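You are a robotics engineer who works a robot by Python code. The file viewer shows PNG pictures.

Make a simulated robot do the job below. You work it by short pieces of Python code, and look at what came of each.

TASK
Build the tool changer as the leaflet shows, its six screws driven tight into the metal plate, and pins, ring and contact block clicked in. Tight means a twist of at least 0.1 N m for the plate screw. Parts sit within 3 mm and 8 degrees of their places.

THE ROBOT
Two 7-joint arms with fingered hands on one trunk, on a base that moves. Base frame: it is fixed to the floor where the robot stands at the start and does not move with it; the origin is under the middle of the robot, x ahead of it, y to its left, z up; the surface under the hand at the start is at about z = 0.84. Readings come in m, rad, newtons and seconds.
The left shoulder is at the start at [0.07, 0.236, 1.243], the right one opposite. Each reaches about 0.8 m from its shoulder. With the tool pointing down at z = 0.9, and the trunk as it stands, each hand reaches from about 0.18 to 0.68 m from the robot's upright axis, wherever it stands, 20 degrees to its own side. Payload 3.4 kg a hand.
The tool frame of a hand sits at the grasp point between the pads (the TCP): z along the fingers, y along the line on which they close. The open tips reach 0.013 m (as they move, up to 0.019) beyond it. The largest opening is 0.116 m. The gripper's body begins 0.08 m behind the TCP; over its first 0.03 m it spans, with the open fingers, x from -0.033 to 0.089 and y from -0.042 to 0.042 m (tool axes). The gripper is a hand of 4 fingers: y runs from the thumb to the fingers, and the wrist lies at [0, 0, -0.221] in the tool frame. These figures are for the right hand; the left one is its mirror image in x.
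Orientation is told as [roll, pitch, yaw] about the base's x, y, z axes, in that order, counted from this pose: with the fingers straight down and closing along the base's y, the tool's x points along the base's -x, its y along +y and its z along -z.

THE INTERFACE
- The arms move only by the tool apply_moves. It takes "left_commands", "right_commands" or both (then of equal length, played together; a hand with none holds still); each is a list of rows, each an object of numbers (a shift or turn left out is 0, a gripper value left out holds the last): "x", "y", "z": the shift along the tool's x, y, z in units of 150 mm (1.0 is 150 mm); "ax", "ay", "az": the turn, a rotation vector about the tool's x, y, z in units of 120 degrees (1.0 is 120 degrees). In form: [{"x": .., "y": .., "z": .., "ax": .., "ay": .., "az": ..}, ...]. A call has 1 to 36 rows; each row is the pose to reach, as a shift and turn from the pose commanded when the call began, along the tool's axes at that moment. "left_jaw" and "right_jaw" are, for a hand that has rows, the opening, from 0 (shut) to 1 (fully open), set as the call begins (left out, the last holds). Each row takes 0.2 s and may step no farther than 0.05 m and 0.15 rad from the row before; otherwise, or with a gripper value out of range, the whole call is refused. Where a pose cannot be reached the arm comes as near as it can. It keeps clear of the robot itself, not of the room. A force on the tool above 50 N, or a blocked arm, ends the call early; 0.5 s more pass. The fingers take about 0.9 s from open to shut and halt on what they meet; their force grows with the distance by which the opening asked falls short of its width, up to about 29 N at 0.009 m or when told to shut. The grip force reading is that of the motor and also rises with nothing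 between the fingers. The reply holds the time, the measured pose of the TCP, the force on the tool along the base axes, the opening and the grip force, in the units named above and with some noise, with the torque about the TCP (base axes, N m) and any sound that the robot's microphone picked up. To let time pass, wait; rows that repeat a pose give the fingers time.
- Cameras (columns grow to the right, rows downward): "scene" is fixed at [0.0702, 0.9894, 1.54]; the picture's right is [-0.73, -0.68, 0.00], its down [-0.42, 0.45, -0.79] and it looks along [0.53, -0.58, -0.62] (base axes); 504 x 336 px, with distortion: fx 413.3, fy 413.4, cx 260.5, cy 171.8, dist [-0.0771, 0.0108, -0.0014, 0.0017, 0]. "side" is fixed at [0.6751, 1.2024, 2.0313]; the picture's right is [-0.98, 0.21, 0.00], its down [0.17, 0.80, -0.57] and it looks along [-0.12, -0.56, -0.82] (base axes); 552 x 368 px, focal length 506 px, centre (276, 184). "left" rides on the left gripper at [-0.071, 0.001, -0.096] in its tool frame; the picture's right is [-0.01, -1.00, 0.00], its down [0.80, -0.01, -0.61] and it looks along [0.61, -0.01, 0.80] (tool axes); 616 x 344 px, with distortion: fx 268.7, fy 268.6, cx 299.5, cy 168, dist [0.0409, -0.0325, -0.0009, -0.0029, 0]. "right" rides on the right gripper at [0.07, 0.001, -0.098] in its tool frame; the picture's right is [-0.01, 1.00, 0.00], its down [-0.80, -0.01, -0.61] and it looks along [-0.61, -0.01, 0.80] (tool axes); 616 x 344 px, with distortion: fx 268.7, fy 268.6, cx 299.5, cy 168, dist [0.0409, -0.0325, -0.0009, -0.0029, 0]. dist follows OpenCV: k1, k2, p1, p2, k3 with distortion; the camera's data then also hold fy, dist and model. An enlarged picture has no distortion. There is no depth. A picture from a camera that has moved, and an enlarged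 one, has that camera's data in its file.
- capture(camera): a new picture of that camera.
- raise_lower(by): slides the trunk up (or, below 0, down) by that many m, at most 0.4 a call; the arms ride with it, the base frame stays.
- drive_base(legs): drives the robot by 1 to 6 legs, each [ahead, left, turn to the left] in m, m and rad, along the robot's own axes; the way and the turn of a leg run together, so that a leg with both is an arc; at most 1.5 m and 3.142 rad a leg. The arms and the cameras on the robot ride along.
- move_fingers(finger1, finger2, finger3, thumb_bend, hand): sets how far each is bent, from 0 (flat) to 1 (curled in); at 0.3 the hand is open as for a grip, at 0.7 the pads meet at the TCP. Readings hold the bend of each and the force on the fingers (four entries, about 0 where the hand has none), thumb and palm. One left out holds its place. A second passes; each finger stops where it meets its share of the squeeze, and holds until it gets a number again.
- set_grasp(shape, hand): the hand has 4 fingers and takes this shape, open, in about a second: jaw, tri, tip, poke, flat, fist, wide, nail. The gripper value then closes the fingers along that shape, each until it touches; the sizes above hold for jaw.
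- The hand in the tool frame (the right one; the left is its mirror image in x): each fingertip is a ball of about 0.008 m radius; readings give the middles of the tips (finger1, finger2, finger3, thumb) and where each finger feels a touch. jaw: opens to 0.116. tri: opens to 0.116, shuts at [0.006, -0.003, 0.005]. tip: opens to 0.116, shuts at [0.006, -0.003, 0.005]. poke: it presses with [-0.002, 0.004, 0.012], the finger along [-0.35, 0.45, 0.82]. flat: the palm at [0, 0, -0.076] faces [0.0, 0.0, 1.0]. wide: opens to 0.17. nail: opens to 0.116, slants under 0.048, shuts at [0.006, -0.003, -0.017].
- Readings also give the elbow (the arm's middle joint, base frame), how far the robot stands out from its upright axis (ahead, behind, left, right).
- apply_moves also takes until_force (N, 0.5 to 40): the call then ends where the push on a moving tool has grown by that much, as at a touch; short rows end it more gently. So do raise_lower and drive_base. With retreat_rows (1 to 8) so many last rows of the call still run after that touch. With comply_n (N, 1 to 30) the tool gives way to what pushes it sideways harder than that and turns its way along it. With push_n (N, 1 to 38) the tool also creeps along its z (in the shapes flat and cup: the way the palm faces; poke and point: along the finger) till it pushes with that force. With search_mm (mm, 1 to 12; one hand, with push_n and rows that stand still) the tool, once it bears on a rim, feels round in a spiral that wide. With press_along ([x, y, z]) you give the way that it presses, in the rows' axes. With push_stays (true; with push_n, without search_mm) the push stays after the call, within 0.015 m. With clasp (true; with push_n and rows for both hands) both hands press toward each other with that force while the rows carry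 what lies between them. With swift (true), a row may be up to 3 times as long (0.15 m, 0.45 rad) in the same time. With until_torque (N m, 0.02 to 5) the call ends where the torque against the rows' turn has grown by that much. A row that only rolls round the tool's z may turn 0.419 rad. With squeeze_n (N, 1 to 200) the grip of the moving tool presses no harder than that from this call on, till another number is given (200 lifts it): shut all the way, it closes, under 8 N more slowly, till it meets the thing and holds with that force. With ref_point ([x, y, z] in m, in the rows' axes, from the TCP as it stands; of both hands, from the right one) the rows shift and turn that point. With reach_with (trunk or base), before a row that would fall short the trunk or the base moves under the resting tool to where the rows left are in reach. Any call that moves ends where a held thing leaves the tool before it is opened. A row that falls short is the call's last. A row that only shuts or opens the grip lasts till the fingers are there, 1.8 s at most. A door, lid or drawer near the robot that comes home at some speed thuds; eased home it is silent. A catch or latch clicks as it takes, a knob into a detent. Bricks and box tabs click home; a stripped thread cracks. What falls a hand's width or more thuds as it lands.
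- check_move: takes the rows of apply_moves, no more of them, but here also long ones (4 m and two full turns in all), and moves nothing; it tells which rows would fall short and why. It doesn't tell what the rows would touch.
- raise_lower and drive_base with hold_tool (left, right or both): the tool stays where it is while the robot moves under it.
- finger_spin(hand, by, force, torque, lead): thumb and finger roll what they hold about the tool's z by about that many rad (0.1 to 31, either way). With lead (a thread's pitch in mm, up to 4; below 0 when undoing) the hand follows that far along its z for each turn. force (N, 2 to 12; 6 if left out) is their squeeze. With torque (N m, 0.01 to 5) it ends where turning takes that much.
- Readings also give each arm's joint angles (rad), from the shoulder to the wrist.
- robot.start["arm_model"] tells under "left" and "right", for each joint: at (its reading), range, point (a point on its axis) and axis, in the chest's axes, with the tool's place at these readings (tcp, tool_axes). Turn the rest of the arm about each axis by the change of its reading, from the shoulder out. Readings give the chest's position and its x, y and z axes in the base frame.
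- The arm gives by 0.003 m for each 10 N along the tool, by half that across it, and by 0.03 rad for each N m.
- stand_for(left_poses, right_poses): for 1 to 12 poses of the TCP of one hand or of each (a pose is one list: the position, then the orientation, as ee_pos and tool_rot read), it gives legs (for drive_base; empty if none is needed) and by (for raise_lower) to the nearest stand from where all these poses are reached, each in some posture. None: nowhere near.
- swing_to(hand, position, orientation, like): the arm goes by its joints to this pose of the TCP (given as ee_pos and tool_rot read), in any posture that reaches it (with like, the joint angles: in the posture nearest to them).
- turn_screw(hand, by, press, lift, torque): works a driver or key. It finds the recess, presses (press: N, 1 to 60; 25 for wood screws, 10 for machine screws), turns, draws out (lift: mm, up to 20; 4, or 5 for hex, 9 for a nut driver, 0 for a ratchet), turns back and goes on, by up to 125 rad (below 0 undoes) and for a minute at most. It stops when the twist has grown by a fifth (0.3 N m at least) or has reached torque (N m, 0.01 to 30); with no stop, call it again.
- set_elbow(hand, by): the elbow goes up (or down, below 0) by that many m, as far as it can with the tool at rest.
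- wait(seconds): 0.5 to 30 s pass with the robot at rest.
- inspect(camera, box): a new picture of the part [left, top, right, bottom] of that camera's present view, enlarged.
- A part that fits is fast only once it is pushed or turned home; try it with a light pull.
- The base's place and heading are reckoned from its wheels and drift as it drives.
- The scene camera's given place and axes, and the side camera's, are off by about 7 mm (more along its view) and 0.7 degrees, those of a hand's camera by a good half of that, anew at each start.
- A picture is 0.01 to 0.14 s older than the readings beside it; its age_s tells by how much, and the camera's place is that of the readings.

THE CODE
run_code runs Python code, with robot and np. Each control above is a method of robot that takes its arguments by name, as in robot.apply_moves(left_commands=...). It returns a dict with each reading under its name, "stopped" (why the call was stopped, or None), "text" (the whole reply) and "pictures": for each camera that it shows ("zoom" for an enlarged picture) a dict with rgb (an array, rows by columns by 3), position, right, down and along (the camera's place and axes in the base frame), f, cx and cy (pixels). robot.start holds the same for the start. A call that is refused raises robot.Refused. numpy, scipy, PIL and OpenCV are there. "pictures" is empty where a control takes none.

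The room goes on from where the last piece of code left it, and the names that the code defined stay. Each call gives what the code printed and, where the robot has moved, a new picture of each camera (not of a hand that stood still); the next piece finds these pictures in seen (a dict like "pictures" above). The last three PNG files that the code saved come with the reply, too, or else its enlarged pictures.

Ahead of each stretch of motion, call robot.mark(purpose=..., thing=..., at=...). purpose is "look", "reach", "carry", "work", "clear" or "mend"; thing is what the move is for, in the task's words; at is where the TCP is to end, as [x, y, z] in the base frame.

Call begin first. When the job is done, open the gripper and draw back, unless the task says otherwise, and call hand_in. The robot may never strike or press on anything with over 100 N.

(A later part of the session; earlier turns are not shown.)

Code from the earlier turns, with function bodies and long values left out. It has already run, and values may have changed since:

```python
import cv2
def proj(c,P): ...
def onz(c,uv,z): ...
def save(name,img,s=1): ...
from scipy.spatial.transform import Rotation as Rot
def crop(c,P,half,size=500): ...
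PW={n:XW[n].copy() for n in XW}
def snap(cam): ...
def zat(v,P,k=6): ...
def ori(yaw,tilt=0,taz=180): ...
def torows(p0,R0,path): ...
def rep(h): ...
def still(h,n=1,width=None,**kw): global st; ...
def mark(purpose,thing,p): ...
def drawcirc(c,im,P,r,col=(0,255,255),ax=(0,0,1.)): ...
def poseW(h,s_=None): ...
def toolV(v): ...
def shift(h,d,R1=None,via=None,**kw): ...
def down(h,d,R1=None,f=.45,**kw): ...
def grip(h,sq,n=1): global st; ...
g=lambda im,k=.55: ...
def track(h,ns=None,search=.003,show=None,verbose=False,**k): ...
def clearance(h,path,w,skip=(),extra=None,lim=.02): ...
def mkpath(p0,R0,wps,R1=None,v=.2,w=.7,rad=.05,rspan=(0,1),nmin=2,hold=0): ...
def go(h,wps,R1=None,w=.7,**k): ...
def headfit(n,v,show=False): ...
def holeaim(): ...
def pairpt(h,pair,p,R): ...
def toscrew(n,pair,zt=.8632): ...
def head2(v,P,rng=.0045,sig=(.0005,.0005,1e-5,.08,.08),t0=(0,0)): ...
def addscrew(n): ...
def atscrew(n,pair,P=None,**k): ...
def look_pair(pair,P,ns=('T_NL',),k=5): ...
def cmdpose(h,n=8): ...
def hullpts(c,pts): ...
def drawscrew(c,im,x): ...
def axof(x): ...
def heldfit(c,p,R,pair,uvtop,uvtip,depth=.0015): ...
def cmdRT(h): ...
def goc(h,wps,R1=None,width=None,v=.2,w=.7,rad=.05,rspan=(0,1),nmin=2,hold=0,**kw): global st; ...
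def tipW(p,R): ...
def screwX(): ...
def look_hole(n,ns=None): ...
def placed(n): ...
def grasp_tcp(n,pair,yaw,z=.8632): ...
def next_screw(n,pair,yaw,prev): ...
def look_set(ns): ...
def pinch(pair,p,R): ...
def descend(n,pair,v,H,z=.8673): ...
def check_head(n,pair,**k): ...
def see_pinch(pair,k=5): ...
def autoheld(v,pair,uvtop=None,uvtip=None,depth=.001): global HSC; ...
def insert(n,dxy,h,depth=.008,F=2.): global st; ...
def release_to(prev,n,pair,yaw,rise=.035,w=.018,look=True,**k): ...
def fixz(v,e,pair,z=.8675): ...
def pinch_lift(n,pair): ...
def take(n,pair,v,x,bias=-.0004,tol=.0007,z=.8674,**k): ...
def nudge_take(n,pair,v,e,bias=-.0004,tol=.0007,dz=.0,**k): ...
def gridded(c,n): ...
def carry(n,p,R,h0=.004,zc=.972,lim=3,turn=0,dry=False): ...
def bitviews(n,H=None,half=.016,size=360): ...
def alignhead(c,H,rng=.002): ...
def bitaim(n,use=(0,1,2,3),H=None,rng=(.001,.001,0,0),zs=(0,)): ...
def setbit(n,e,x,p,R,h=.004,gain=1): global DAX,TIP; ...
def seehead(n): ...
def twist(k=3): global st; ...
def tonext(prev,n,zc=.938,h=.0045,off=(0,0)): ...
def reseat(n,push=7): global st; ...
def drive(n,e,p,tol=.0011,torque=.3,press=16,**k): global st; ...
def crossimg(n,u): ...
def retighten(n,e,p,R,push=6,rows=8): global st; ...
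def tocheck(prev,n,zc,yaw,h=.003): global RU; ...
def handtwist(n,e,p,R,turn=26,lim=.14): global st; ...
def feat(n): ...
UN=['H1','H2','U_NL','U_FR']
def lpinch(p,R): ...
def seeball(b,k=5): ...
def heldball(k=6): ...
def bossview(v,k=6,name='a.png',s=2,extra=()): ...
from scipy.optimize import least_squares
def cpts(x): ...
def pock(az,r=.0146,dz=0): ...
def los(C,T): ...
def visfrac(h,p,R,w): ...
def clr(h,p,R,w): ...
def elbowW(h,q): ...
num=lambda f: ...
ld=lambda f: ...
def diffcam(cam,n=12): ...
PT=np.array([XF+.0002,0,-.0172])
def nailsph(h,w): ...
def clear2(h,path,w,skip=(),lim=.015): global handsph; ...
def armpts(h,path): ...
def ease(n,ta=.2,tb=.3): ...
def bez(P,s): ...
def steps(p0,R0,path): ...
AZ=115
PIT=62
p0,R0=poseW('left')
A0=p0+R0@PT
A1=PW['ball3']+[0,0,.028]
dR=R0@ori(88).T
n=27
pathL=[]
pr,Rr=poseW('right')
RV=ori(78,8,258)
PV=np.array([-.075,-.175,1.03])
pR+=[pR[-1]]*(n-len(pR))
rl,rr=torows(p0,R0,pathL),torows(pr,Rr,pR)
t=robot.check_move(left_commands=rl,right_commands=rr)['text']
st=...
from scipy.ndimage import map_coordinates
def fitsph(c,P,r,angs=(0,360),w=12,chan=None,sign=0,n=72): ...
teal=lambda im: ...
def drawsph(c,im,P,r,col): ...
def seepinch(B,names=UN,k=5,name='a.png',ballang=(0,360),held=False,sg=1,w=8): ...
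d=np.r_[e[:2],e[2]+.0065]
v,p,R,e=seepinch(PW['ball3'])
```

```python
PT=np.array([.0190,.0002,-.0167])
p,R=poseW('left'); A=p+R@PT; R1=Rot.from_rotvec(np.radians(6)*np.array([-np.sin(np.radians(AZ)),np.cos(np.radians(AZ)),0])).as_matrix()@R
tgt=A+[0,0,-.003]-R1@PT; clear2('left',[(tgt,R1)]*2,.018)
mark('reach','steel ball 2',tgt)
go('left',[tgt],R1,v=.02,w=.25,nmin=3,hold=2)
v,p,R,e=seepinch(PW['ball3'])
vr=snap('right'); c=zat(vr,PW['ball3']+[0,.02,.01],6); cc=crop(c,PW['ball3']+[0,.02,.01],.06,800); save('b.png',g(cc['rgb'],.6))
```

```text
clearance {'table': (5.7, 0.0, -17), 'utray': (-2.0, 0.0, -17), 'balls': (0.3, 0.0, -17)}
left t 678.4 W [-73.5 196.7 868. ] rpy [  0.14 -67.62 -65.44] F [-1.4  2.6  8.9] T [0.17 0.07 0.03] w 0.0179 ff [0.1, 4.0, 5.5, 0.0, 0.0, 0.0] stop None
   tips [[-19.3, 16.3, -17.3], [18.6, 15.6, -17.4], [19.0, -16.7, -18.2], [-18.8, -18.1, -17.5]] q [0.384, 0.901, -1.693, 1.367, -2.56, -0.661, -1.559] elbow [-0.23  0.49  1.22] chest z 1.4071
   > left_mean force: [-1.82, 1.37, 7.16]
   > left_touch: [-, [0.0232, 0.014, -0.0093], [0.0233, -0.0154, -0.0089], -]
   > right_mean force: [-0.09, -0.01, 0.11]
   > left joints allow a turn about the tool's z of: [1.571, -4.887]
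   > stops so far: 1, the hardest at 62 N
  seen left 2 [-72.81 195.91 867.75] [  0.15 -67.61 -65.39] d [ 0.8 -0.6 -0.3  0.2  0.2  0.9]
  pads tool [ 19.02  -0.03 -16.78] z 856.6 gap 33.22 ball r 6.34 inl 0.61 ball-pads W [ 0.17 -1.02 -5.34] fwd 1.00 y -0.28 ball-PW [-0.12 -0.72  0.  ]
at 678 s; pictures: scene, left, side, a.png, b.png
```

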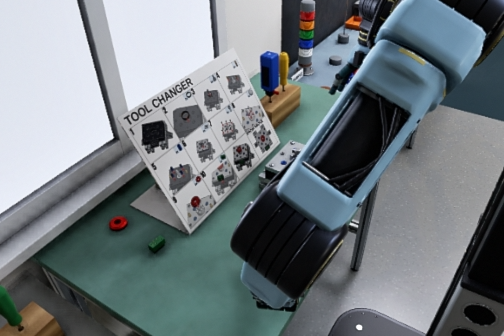

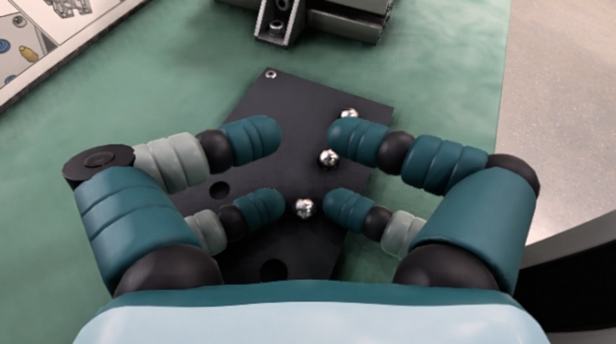

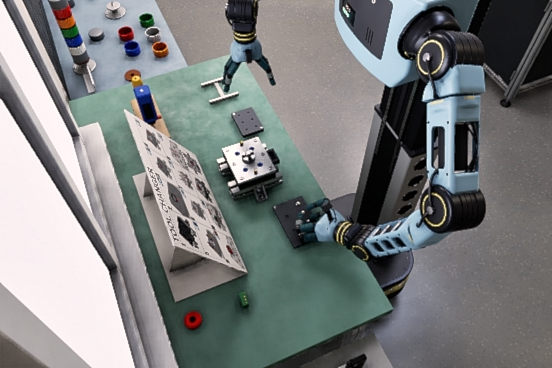

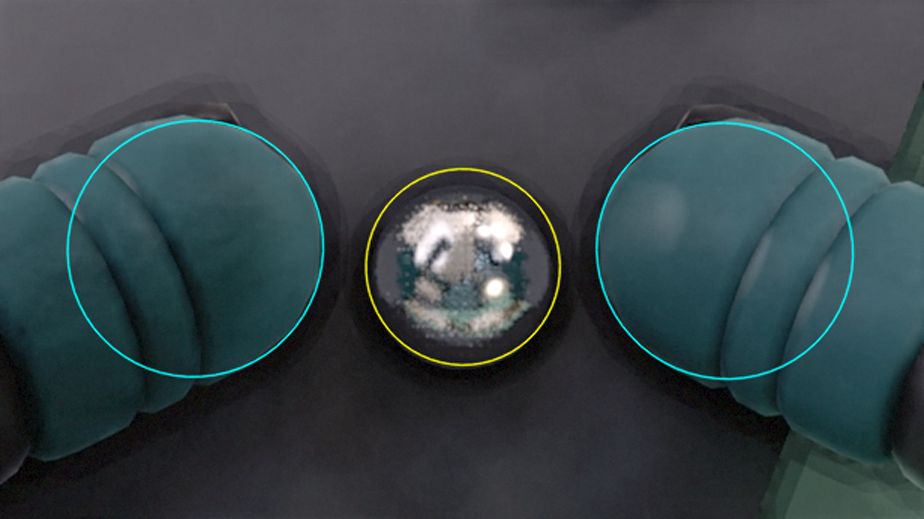

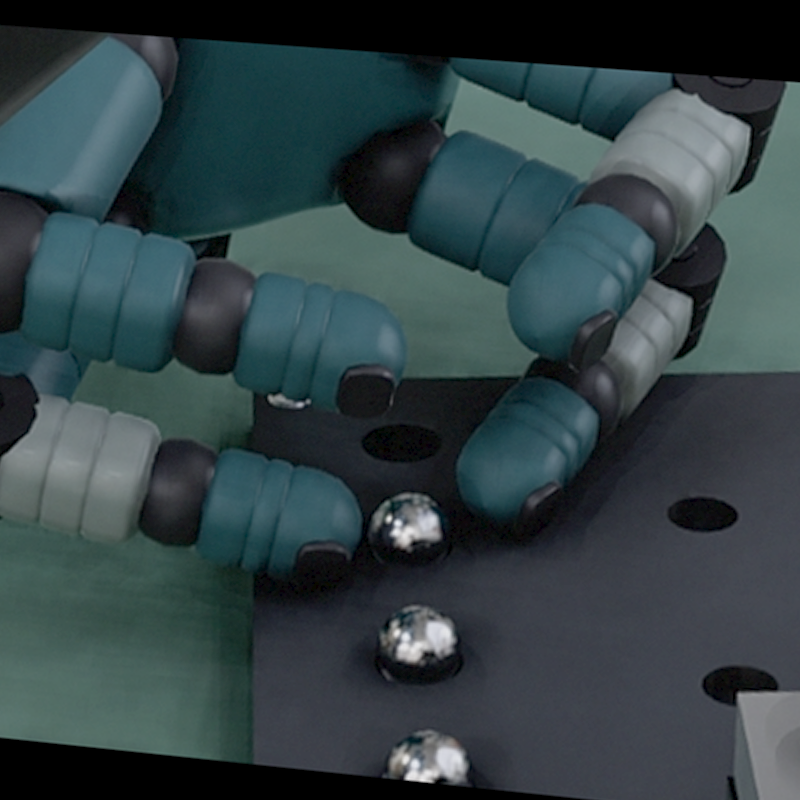

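```python
fw=np.array([np.cos(np.radians(AZ+180)),np.sin(np.radians(AZ+180)),0])
mark('reach','steel ball 2',p+[0,0,.001])
shift('left',fw*.0005+[0,0,.0016],nmin=1,hold=3,width=0,squeeze_n=3)
if min(st['left_finger forces'][1:3])<1.5 or st['left_gripper_width']>.009: grip('left',3)
v,p,R,e=seepinch(PW['ball3'],k=6)
vr=snap('right'); c=zat(vr,PW['ball3']+[0,0,.005],6); cc=crop(c,PW['ball3']+[0,0,.005],.035,600); save('b.png',g(cc['rgb'],.6))
```

```text
left t 679.5 W [-73.1 193.8 867.4] rpy [  0.1  -67.75 -65.48] F [0.5 0.1 2.3] T [ 0.07 -0.01 -0.02] w 0.0014 ff [0.1, 3.3, 2.9, 0.1, 0.0, 0.1] stop None
   tips [[-18.7, 6.8, -17.7], [19.4, 10.6, -17.0], [19.8, -11.3, -17.5], [-19.6, -7.1, -17.7]] q [0.382, 0.901, -1.693, 1.368, -2.56, -0.661, -1.562] elbow [-0.23  0.49  1.22] chest z 1.4062
   > left_mean force: [-0.05, 0.05, 2.99]
   > left_touch: [-, [0.0224, 0.0063, -0.0163], [0.0223, -0.006, -0.0159], -]
   > right_mean force: [-0.07, 0.34, 0.08]
   > left joints allow a turn about the tool's z of: [1.571, -4.887]
   > stops so far: 1, the hardest at 62 N
  seen left 2 [-72.27 194.65 867.54] [  0.12 -67.76 -65.47] d [ 0.6  1.   0.2 -0.1 -0.2  0.5]
  pads tool [ 19.04   0.11 -16.71] z 856.2 gap 21.67 ball r 6.20 inl 0.53 ball-pads W [-0.13  1.   -5.06] fwd -0.96 y 0.30 ball-PW [0.34 0.04 0.  ]
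at 680 s; pictures: scene, left, side, a.png, b.png
```

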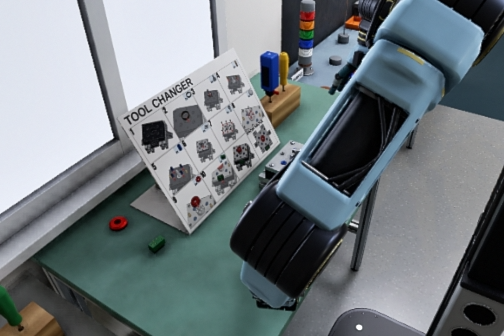

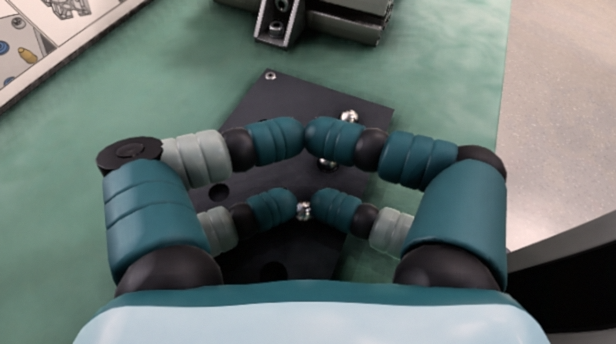

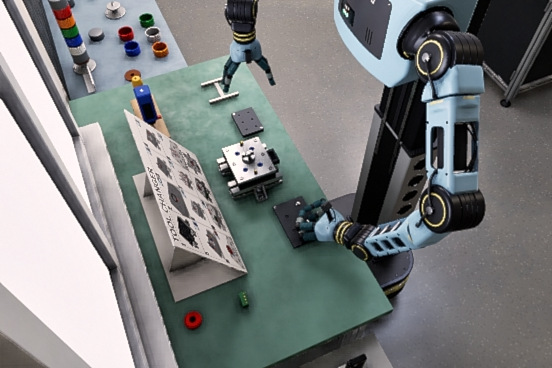

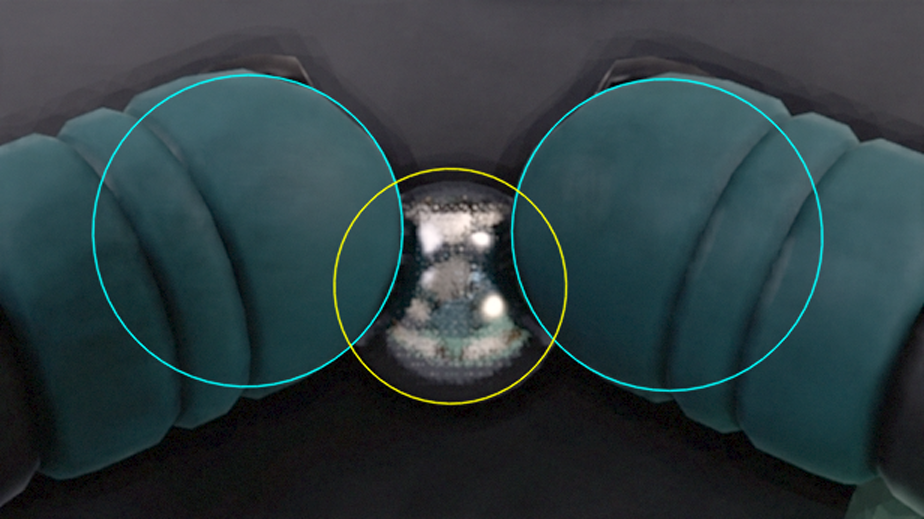

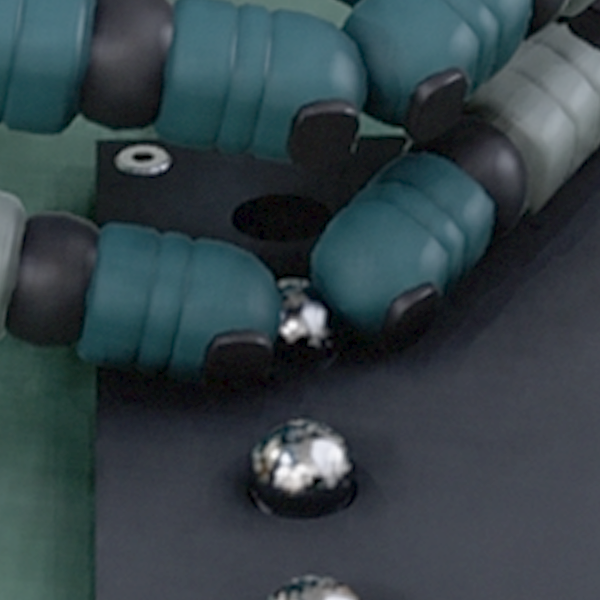

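```python
def gapL():
    T=np.array(st['left_fingertips']); return (T[1,1]-T[2,1])*1000
mark('carry','steel ball 2',p+[0,0,.004])
shift('left',[0,0,.005],nmin=2,width=0,squeeze_n=1.5)
print(gapL())
v,p,R,e=seepinch(PW['ball3'],k=6,held=True,w=20)
vr=snap('right'); c=zat(vr,PW['ball3']+[0,0,.005],6); cc=crop(c,PW['ball3']+[0,0,.005],.035,600); save('b.png',g(cc['rgb'],.6))
```

```text
left t 680.6 W [-71.8 194.7 870.9] rpy [  0.07 -67.7  -65.46] F [-0.3  0.5  0.5] T [ 0.01 -0.02  0.03] w 0.0001 ff [0.0, 0.2, 0.3, 0.1, 0.0, 0.1] stop None
   tips [[-18.7, 6.8, -17.7], [18.9, 8.8, -18.7], [18.9, -8.9, -17.9], [-19.1, -6.8, -16.5]] q [0.386, 0.916, -1.689, 1.395, -2.559, -0.651, -1.566] elbow [-0.23  0.5   1.23] chest z 1.4062
   > left joints allow a turn about the tool's z of: [1.571, -4.887]
   > stops so far: 1, the hardest at 62 N
17.7
  seen left 2 [-72.11 195.25 871.56] [  0.06 -67.75 -65.44] d [-0.4  0.4  0.6 -0.7 -0.5  0.2]
  pads tool [ 19.33  -0.02 -17.03] z 860.1 gap 17.64 ball r 4.88 inl 0.28 ball-pads W [ 0.09 -0.2  -3.82] fwd 0.21 y -0.00 ball-PW [-0.06  0.21  0.  ]
at 681 s; pictures: scene, left, side, a.png, b.png
```

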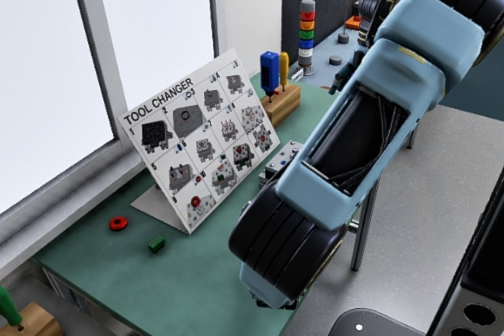

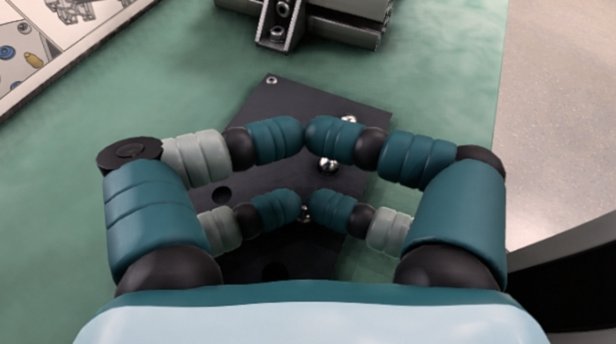

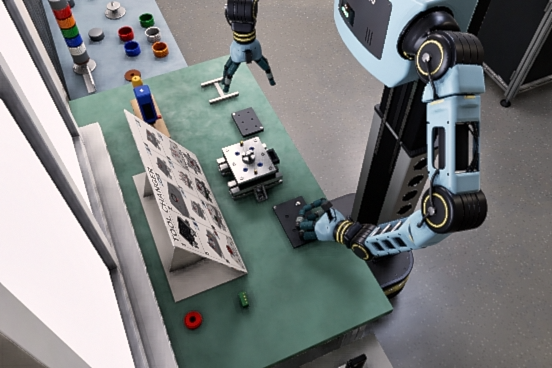

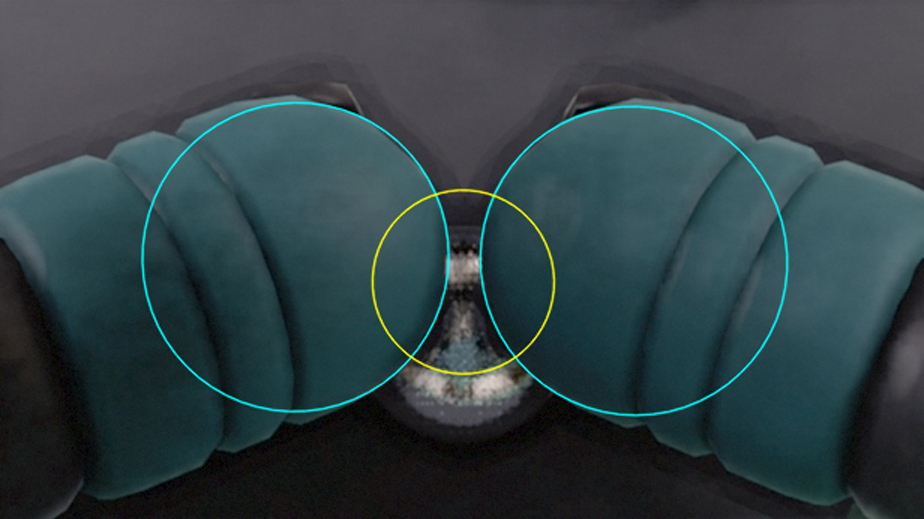

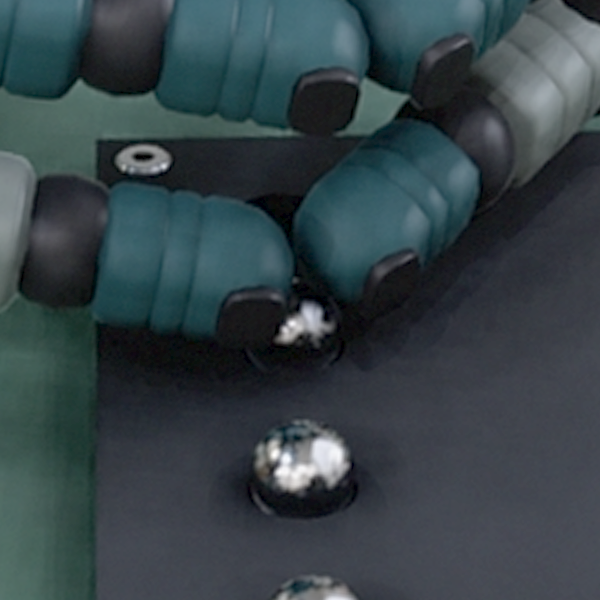

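```python
p0,R0=poseW('left'); A0=p0+R0@PT; A1=PW['ball3']+[0,0,.016]; dR=R0@ori(AZ-180,68,AZ).T
n=26; pathL=[]
for s in ease(n,.12,.18):
    R=ori(AZ-180+(88-AZ+180)*np.clip((s-.05)/.9,0,1),68*np.clip(1-s/.9,0,1),AZ); R=Rot.from_rotvec(Rot.from_matrix(dR).as_rotvec()*(1-s)).as_matrix()@R
    pathL.append((bez([A0,A0+[0,0,.05],A1+[0,0,.04],A1],s)-R@PT,R))
print(steps(p0,R0,pathL)); clear2('left',[(p0,R0)]+pathL[:],.018,lim=.03); clear2('left',pathL[3:-3],.018,lim=.03)
rl=torows(p0,R0,pathL); t=robot.check_move(left_commands=rl)['text']; print(t)
if t.startswith('every') and steps(p0,R0,pathL)[1]<.149:
    mark('mend','steel ball 2',pathL[-1][0])
    st=robot.apply_moves(left_commands=rl,left_jaw=.016/.116); rep('left')
    v,p,R,e=seeball('ball3')
```

```text
(np.float64(0.0047130029166898525), 0.14709143137822775)
  clearance {'table': (10.7, 0.0, -17), 'utray': (3.0, 0.0, -17), 'balls': (0.1, 0.0, -17)}
  clearance {'table': (22.9, 0.0, -17), 'utray': (15.2, 0.0, -17), 'balls': (9.2, 0.0, -17)}
every row is in reach
left fingertips at the last pose, as now bent (base frame): [[0.428, 0.57, 0.869], [0.433, 0.532, 0.869], [0.451, 0.536, 0.869], [0.442, 0.572, 0.868]]
left t 686.1 W [-82.2 235.  851.3] rpy [-0.11  0.34 88.27] F [0.2 0.1 0.2] T [-0.03  0.01 -0.03] w 0.0159 ff [0.0, 0.0, 0.0, 0.0, 0.1, 0.0] stop None
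   tips [[-18.8, 16.6, -18.5], [18.7, 16.6, -16.8], [18.6, -16.1, -16.7], [-17.8, -15.9, -16.9]] q [-0.03, 0.635, -0.808, 1.813, -2.728, 1.318, 0.801] elbow [-0.28  0.44  1.18] chest z 1.4062
   > left joints allow a turn about the tool's z of: [4.712, -2.269]
   > stops so far: 1, the hardest at 62 N
  seen left 1 [-81.22 234.9  851.24] [-0.11  0.34 88.26] d [ 1.   0.1 -0.1 -0.  -0.  -0.2]
  ball-pinch W [  0.    0.5 -16.9] tool [-0.6  0.  16.9]
at 686 s; pictures: scene, left, side, o.png, a.png
```

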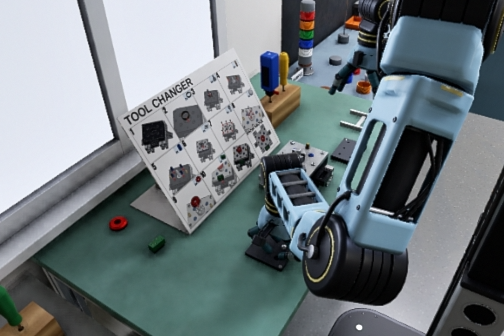

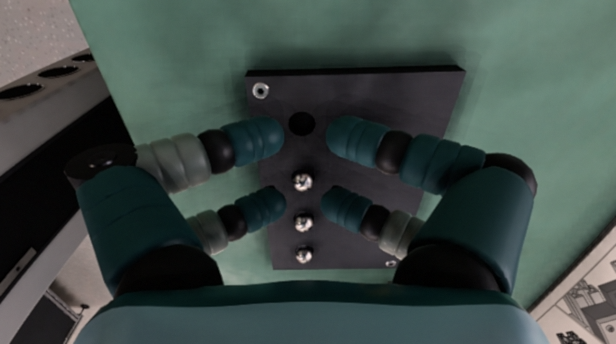

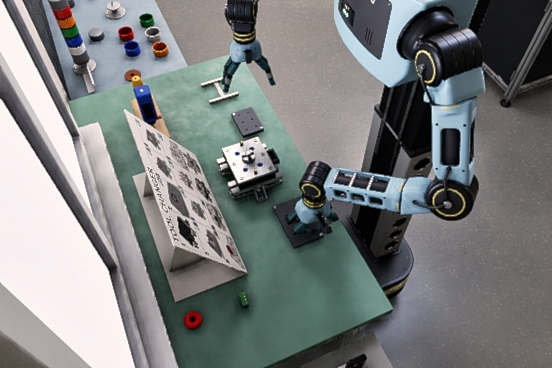

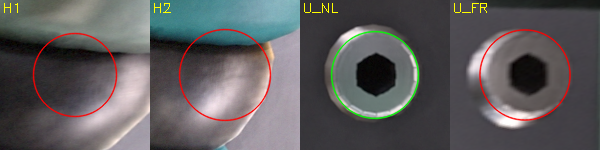

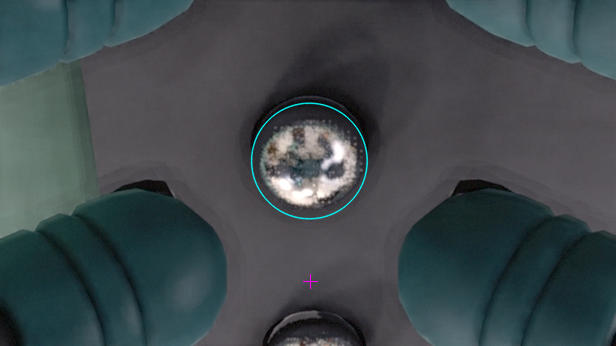

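```python
d=np.array([e[0],e[1],.8403-p[2]]); mark('reach','steel ball 2',p+d)
down('left',d,v=.04,hold=2)
def seeup(b,k=6,w=6,name='a.png',dz=None):
    """ball against the far pads, upright hand"""
    v,p,R=track('left',UN); T=np.array(st['left_fingertips'])[[1,2]]; pads=[p+R@np.array([PT[0],t[1],PT[2]]) for t in T]; mid=(pads[0]+pads[1])/2
    B=PW[b].copy()
    c=zat(v,B+[0,0,.002],k); im=g(c['rgb'],.55); out=[]
    for Pp in pads:
        a0=0 if proj(c,Pp)[0]<proj(c,mid)[0] else 180
        f=fitsph(c,Pp,.008,(a0-65,a0+65),14,teal,-1,40); out.append(f[0]); drawsph(c,im,f[0],f[1],(0,255,255))
    m=(out[0]+out[1])/2; drawsph(c,im,B,.006,(255,255,0)); save(name,im,2)
    print('  pads tool',np.round(R.T@(m-p)*1000,2),'z %.1f'%(m[2]*1000),'gap %.2f'%(np.linalg.norm(out[0]-out[1])*1000),'PW ball - pads, tool',np.round(R.T@(B-m)*1000,2))
    return v,p,R,c,m
v,p,R,c,m=seeup('ball3')
vr=snap('right'); cr=zat(vr,PW['ball3']+[0,0,.005],6); cc=crop(cr,PW['ball3']+[0,0,.005],.03,600); save('b.png',g(cc['rgb'],.5))
```

```text
left t 687.2 W [-82.7 235.8 841.8] rpy [-0.18  0.4  88.34] F [-0.2  0.7  0.3] T [-0.04 -0.   -0.02] w 0.0159 ff [0.1, 0.1, 0.0, 0.0, 0.1, 0.0] stop None
   tips [[-18.8, 16.6, -18.5], [18.7, 16.6, -16.8], [18.6, -16.1, -16.7], [-17.8, -15.9, -16.9]] q [-0.03, 0.623, -0.815, 1.773, -2.735, 1.288, 0.792] elbow [-0.28  0.44  1.17] chest z 1.4062
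   > left_mean force: [-0.32, -0.23, 0.22]
   > right_mean force: [0.33, -0.28, -0.05]
   > left joints allow a turn about the tool's z of: [4.712, -2.269]
   > stops so far: 1, the hardest at 62 N
  seen left 0 [-82.69 235.78 841.81] [-0.18  0.4  88.34] d [0. 0. 0. 0. 0. 0.]
  pads tool [ 18.93   0.16 -16.56] z 858.5 gap 31.90 PW ball - pads, tool [ 0.6  -1.35  7.32]
at 687 s; pictures: scene, left, side, a.png, b.png
```

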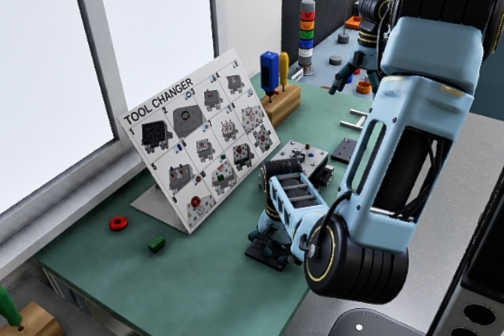

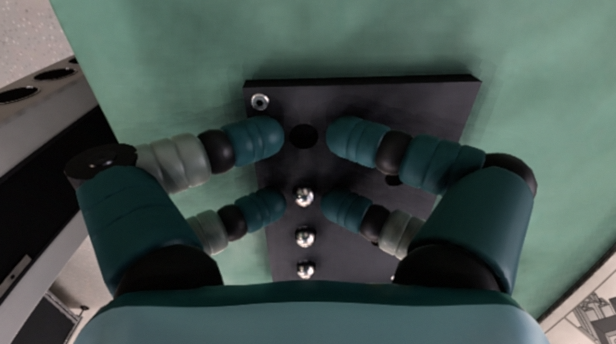

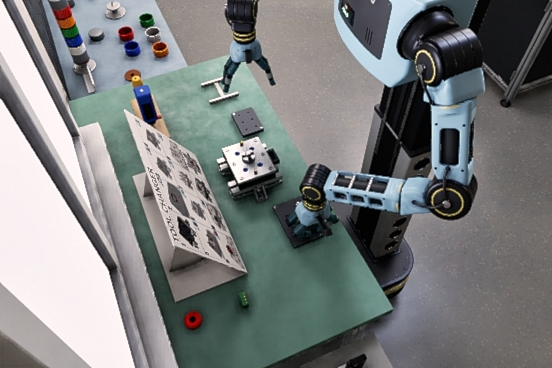

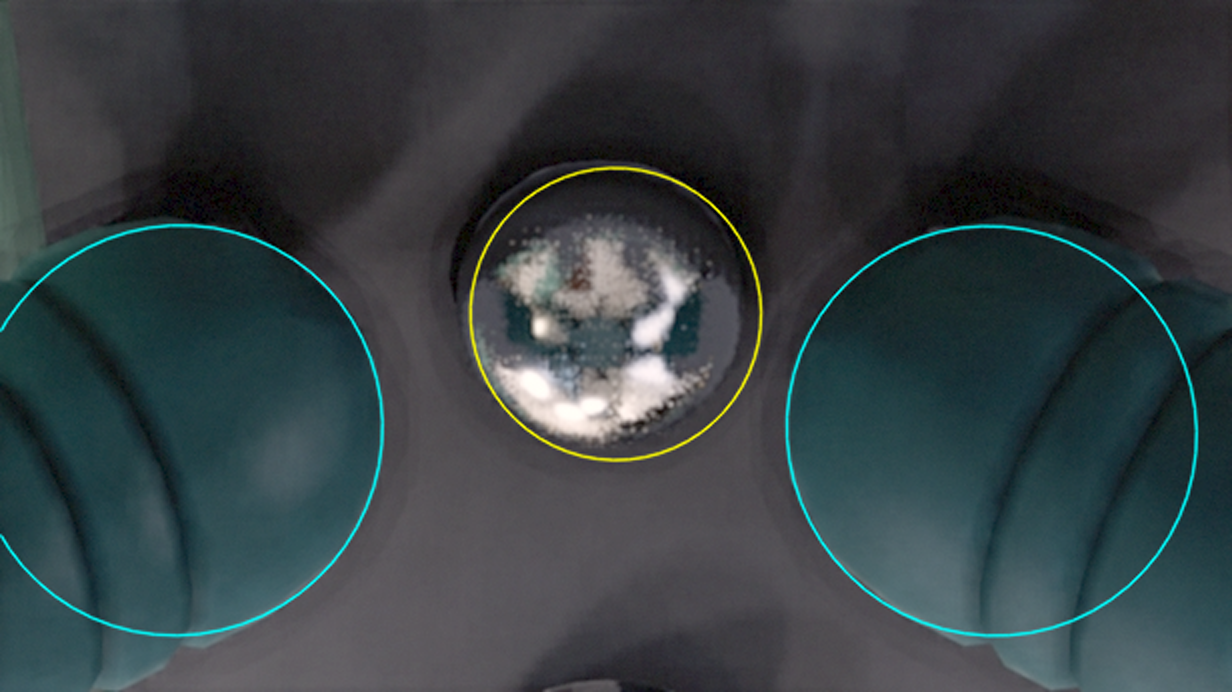

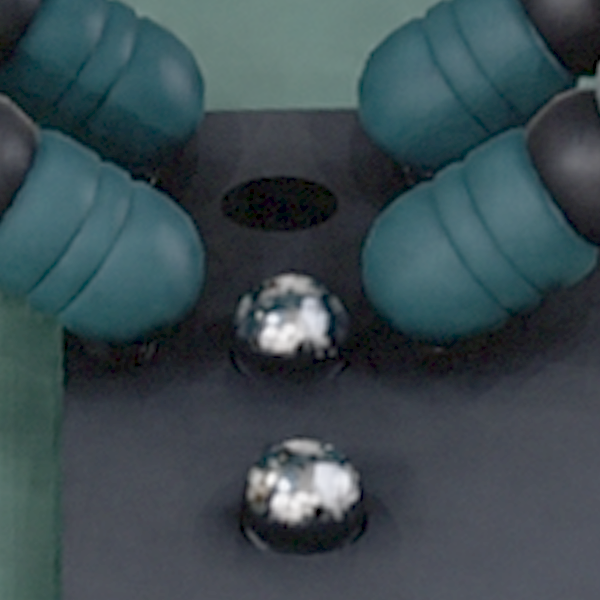

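```python
def ringscore(c,P,r,angs,rng=.0025,step=.00005,F=None,both=False):
    """best place of an outline of known radius (bright inside), by search across the ray"""
    C=c['position']; a=P-C; D=np.linalg.norm(a); a/=D; e1=np.cross(a,[0,0,1.]); e1/=np.linalg.norm(e1); e2=np.cross(e1,a)   # e1 right, e2 up, as seen upright
    px=D/c['f']*(a@c['along']); N=int((r+rng+.001)/step); gg=np.arange(-N,N+1)*step; X,Y=np.meshgrid(gg,gg); q=proj(c,(P+X[...,None]*e1+Y[...,None]*e2).reshape(-1,3))
    im=cv2.GaussianBlur(c['rgb'].astype(np.float32),(0,0),.7); Fi=np.log(im.mean(2)+8) if F is None else F(im)
    S=map_coordinates(Fi,[q[:,1],q[:,0]],order=1,mode='nearest').reshape(X.shape).astype(np.float32); gy,gx=np.gradient(S); M=int(rng/step); sc=np.zeros((2*M+1,2*M+1))
    for a0,a1 in angs:
        for t in np.radians(np.arange(a0,a1,3.)):
            i,j=N+int(round(r*np.sin(t)/step)),N+int(round(r*np.cos(t)/step)); d=-(gx*np.cos(t)+gy*np.sin(t))[i-M:i+M+1,j-M:j+M+1]*px/step
            sc+=np.tanh((abs(d) if both else d)/.06)
    sc=cv2.GaussianBlur(sc,(0,0),1.); i,j=np.unravel_index(sc.argmax(),sc.shape); return P+(j-M)*step*e1+(i-M)*step*e2
def two(e0,name='a.png',la=((200,340),(30,150)),ra=((20,160),),rng=.0018):
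    vl=snap('left'); p,R=toolV(vl); vr=snap('right'); T=np.array(st['left_fingertips'])[[1,2]]; pads=[p+R@np.array([PT[0],t[1],PT[2]]) for t in T]; mid=(pads[0]+pads[1])/2
    A=np.zeros((3,3)); b=np.zeros(3); ims=[]
    for v,an in((vl,la),(vr,ra)):
        c=zat(v,mid+R@np.array(e0)*.6,6)
        if v is vr: c['rgb']=np.mean([c['rgb']]+[zat(v,mid+R@np.array(e0)*.6,6)['rgb'] for i in range(3)],0).astype(np.uint8)
        a=mid-c['position']; a/=np.linalg.norm(a); e1=np.cross(a,[0,0,1.]); out=[]
        for Pp in pads:
            left=(Pp-mid)@e1<0; out.append(ringscore(c,Pp,.008,[(-75,75) if left else (105,255)],.0035 if v is vr else .002,F=teal))
        m=(out[0]+out[1])/2; Bf=ringscore(c,m+R@np.array(e0),.006,an,rng); d=Bf-c['position']; d/=np.linalg.norm(d); M=np.eye(3)-np.outer(d,d); A+=M; b+=M@(Bf-m)
        cc=crop(c,m+R@np.array(e0)*.6,.014,560); im=g(cc['rgb'],.55)
        for o in out: drawsph(cc,im,o,.008,(0,255,255))
        drawsph(cc,im,Bf,.006,(255,255,0)); ims.append(im)
        if v is vl: gap=np.linalg.norm(out[0]-out[1]); upl=(Bf-m)@np.cross(e1,a)
        else: upr=(Bf-m)@np.cross(e1,a)
    e=R.T@np.linalg.solve(A,b); save(name,np.hstack(ims)); print('  ball in pinch (tool)',np.round(e*1000,2),'gap %.2f up l %.2f r %.2f'%(gap*1000,upl*1000,upr*1000)); return e,R
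e,R=two([.001,-.0007,.0077])
```

```text
ball in pinch (tool) [ 0.65 -0.64  8.06] gap 31.91 up l -3.71 r -6.45
at 687 s; pictures: a.png
```

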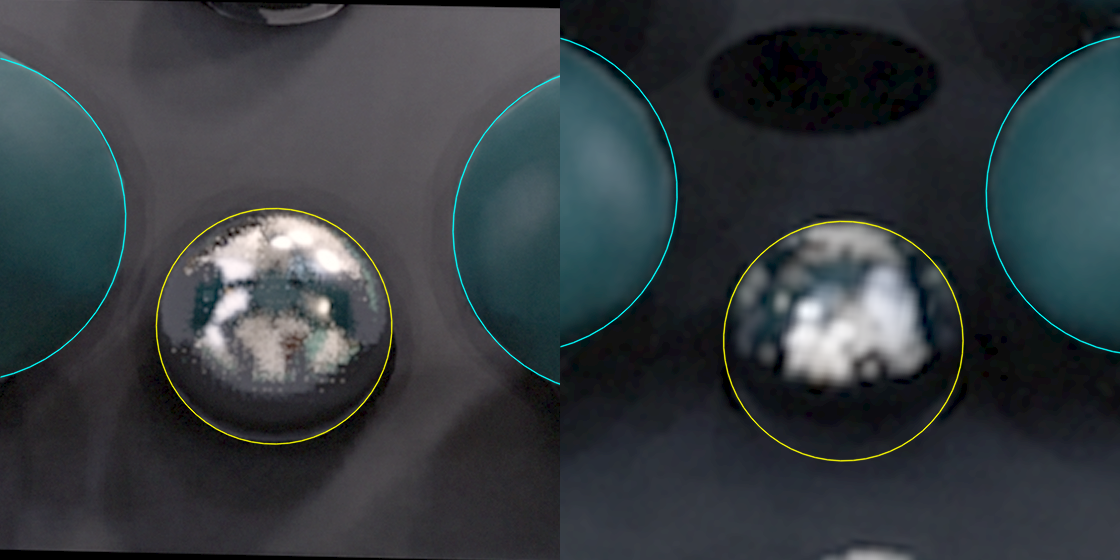

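```python
d=R@(e-np.array([0,0,.0073])); d[:2]*=.9
p,_=poseW('left'); mark('reach','steel ball 2',p+d)
shift('left',d,nmin=1,width=.009)
e,R=two([0,0,.0074])
```

```text
left t 687.8 W [-80.6 235.1 841.1] rpy [-0.07  0.44 88.28] F [0.1 0.1 0.2] T [-0.01  0.02 -0.03] w 0.0155 ff [0.0, 0.1, 0.0, 0.1, 0.1, 0.1] stop None
   tips [[-19.1, 14.8, -18.2], [19.9, 14.1, -17.3], [19.4, -13.8, -18.0], [-19.1, -15.3, -18.2]] q [-0.026, 0.618, -0.817, 1.766, -2.735, 1.286, 0.791] elbow [-0.28  0.44  1.17] chest z 1.4062
   > left joints allow a turn about the tool's z of: [4.712, -2.269]
   > stops so far: 1, the hardest at 62 N
  ball in pinch (tool) [0.12 0.15 7.67] gap 28.45 up l -3.79 r -5.93
at 688 s; pictures: scene, side, a.png
```

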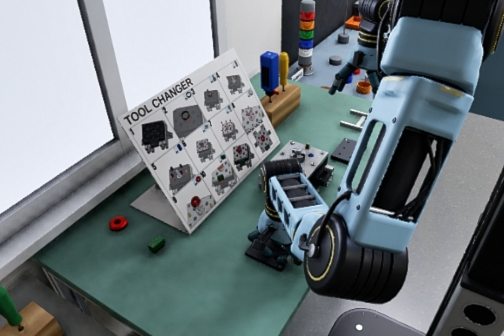

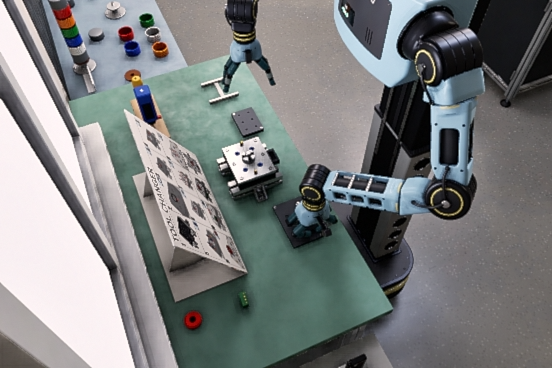

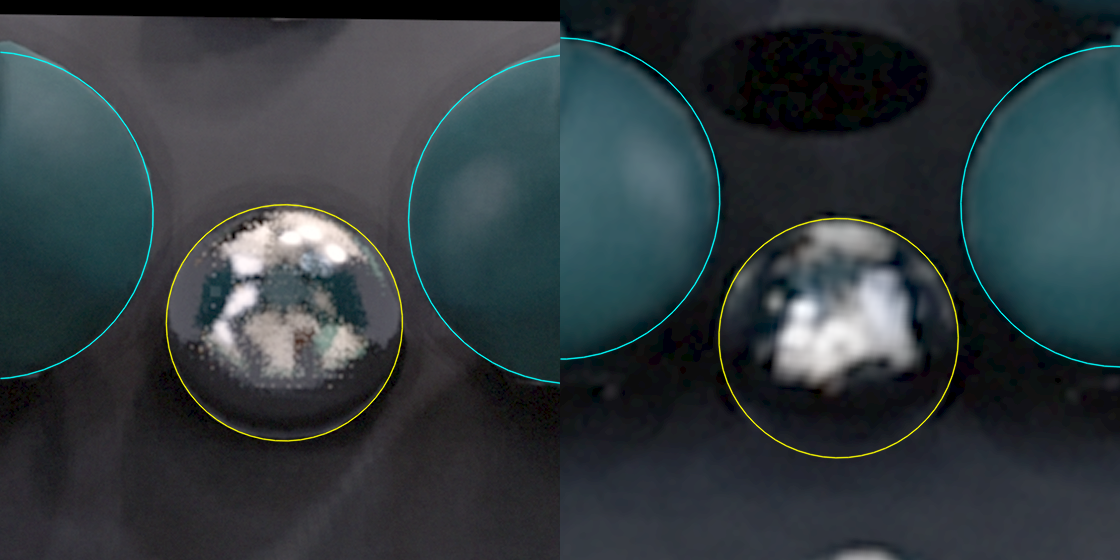

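```python
HP=[]
def watch(tag=''):
    vl=snap('left'); p,R=toolV(vl); vr=snap('right'); mid=p+R@PT; ims=[]
    for v in(vl,vr):
        c=zat(v,mid+R@np.array([0,0,.005]),6)
        if v is vr: c['rgb']=np.mean([c['rgb']]+[zat(v,mid+R@np.array([0,0,.005]),6)['rgb'] for i in range(2)],0).astype(np.uint8)
        a=mid-c['position']; a/=np.linalg.norm(a); e1=np.cross(a,[0,0,1.]); out=[]; T=np.array(st['left_fingertips'])[[1,2]]
        for t in T:
            Pp=p+R@np.array([PT[0],t[1],PT[2]]); left=(Pp-mid)@e1<0; out.append(ringscore(c,Pp,.008,[(-100,-20),(20,100)] if left else [(80,160),(200,280)],.0035 if v is vr else .002,F=teal))
        m=(out[0]+out[1])/2; cc=crop(c,m+R@np.array([0,0,.006]),.011,440); im=g(cc['rgb'],.5)
        if v is vl: gap=np.linalg.norm(out[0]-out[1])
        for k in(60,220,380): im[k,::6]=(255,0,255)
        im[::6,220]=(255,0,255); ims.append(im)
    im=np.vstack(ims); cv2.putText(im,'%s t=%.1f g%.2f'%(tag,st['t'],gap*1000),(3,18),0,.6,(255,255,0),2); HP.append(im); save('a.png',np.hstack(HP[-4:]))
mark('work','steel ball 2',p)
still('left',2,0,squeeze_n=15); print(st['left_finger_force']); watch('shut')
```

```text
left t 689.5 W [-81.  233.8 841.1] rpy [-0.05  0.43 88.24] F [ 0.5 -0.2  1.7] T [-0.05 -0.03 -0.03] w 0.0006 ff [0.0, 4.8, 4.9, 0.0, 0.1, 0.1] stop None
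   tips [[-19.2, 6.4, -19.4], [19.7, 8.3, -18.0], [19.3, -8.8, -18.4], [-18.3, -6.8, -19.0]] q [-0.026, 0.62, -0.817, 1.768, -2.733, 1.286, 0.791] elbow [-0.28  0.44  1.17] chest z 1.4062
   > left_mean force: [0.01, -0.01, 1.24]
   > left_touch: [-, [0.0184, 0.0046, -0.0104], [0.0195, -0.0061, -0.0109], -]
   > right_mean force: [-0.08, 0.04, 0.25]
   > left joints allow a turn about the tool's z of: [4.712, -2.269]
   > stops so far: 1, the hardest at 62 N
5.1
at 691 s; pictures: scene, left, side, a.png
```

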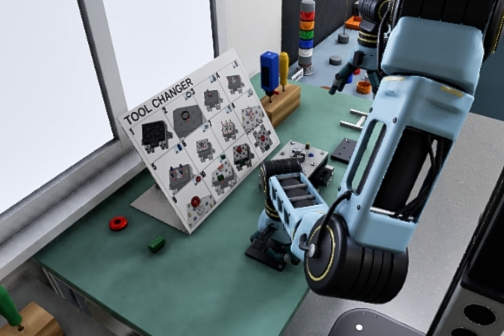

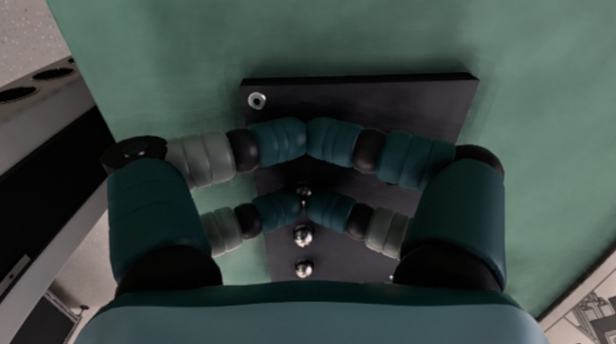

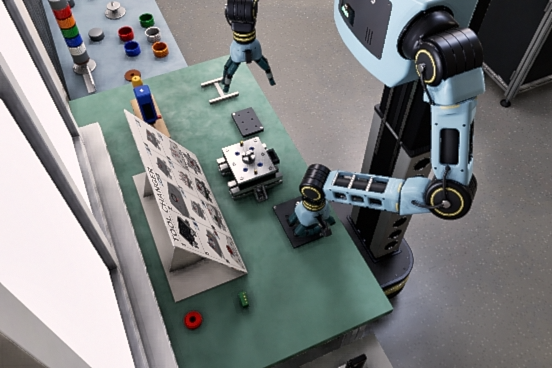

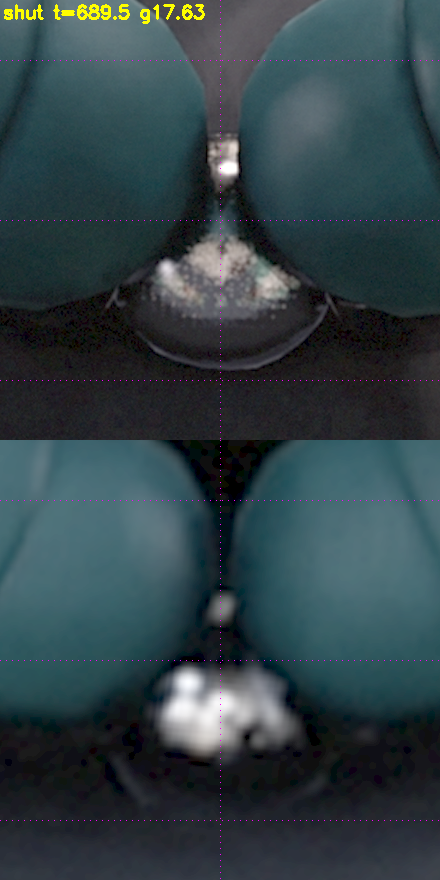

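```python
st=robot.wait(seconds=.5); rep('left'); print(st['left_finger_force'],st['left_bend']); watch('wait')
```

```text
left t 691.4 W [-81.  233.8 841.6] rpy [-0.04  0.49 88.23] F [-0.4  0.9  3.9] T [-0.11  0.01  0.03] w 0.0002 ff [0.0, 8.1, 8.0, 0.1, 0.0, 0.0] stop None
   tips [[-19.2, 4.9, -18.9], [19.4, 8.2, -17.7], [19.3, -8.8, -18.4], [-19.1, -5.8, -18.6]] q [-0.026, 0.621, -0.815, 1.77, -2.731, 1.286, 0.791] elbow [-0.28  0.44  1.17] chest z 1.4062
   > left_mean force: [-0.21, 0.33, 3.79]
   > left_touch: [-, [0.0188, 0.0047, -0.011], [0.0191, -0.0051, -0.011], -]
   > right_mean force: [-0.13, 0.03, 0.08]
   > stops so far: 1, the hardest at 62 N
10.5 [0.77, 0.75, 0.75, 0.54]
at 691 s; pictures: scene, side, a.png
```

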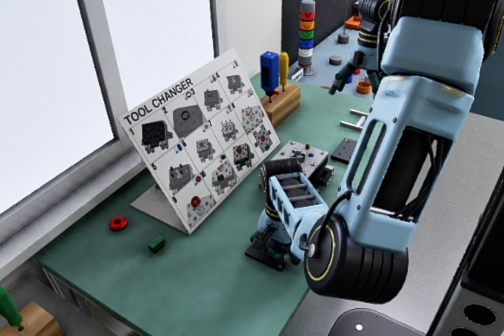

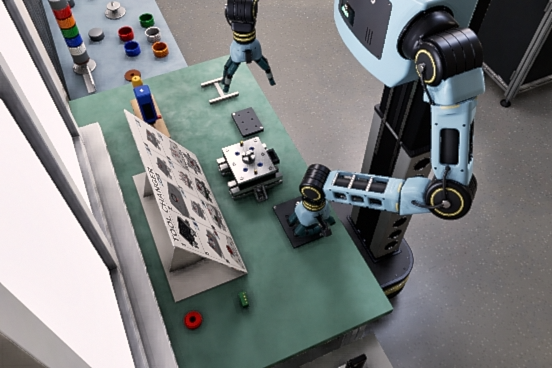

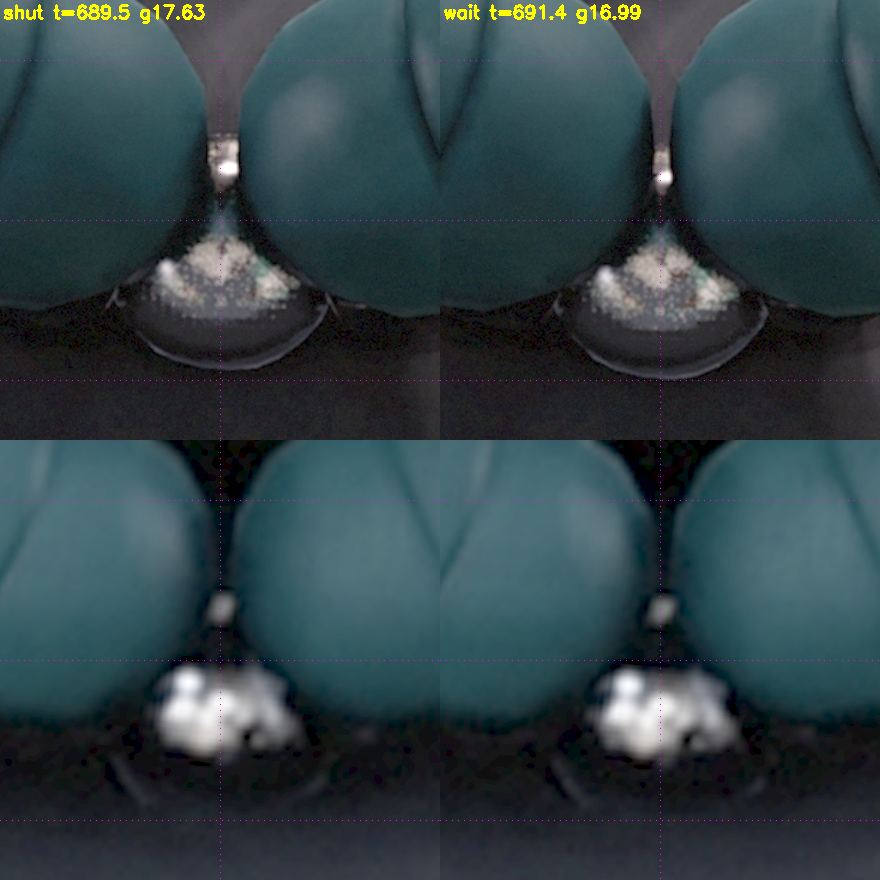

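```python
p,_=poseW('left'); mark('work','steel ball 2',p+[0,0,.002])
shift('left',[0,0,.003],nmin=2); print(st['left_finger_force']); watch('lift')
for i in range(2):
    st=robot.wait(seconds=1.); rep('left'); print(st['left_finger_force']); watch('w%d'%i)
```

```text
left t 692.3 W [-82.3 234.8 843.1] rpy [-0.07  0.35 88.27] F [ 0.9 -0.7  0.8] T [-0.04 -0.01  0.01] w 0.0002 ff [0.1, 11.4, 11.5, 0.0, 0.0, 0.1] stop None
   tips [[-19.2, 4.9, -18.9], [19.4, 8.2, -17.7], [18.4, -8.1, -18.2], [-19.0, -5.7, -18.7]] q [-0.028, 0.623, -0.815, 1.78, -2.735, 1.295, 0.794] elbow [-0.28  0.43  1.17] chest z 1.4062
   > left_touch: [-, [0.0187, 0.0049, -0.0095], [0.0189, -0.0059, -0.0103], -]
   > left joints allow a turn about the tool's z of: [4.712, -2.269]
   > stops so far: 1, the hardest at 62 N
15.1
left t 693.3 W [-82.  234.7 843.1] rpy [-0.06  0.36 88.27] F [ 1.1  0.1 -0.4] T [-0.02 -0.01  0.02] w 0.0002 ff [0.0, 11.3, 11.4, 0.0, 0.0, 0.1] stop None
   tips [[-19.2, 4.9, -18.9], [19.4, 8.2, -17.7], [18.4, -8.1, -18.2], [-19.0, -5.7, -18.7]] q [-0.028, 0.623, -0.815, 1.778, -2.735, 1.293, 0.794] elbow [-0.28  0.43  1.17] chest z 1.4062
   > left_mean force: [0.03, -0.12, -0.09]
   > left_touch: [-, [0.0199, 0.0053, -0.0095], [0.0187, -0.006, -0.0108], -]
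   > right_mean force: [0.26, 0.02, -0.06]
   > stops so far: 1, the hardest at 62 N
15.0
left t 694.3 W [-82.1 234.7 843. ] rpy [-0.06  0.36 88.27] F [-0.5  0.2 -0. ] T [-0.03  0.01 -0.  ] w 0.0002 ff [0.0, 11.4, 11.5, 0.1, 0.0, 0.0] stop None
   tips [[-19.2, 4.9, -18.9], [19.4, 8.2, -17.7], [18.4, -8.1, -18.2], [-19.0, -5.7, -18.7]] q [-0.028, 0.623, -0.815, 1.778, -2.735, 1.293, 0.794] elbow [-0.28  0.43  1.17] chest z 1.4062
   > left_mean force: [0.13, -0.26, -0.18]
   > left_touch: [-, [0.0186, 0.0052, -0.0095], [0.0192, -0.0064, -0.0096], -]
   > right_mean force: [0.39, -0.1, -0.27]
   > stops so far: 1, the hardest at 62 N
14.9
at 694 s; pictures: scene, side, a.png
```

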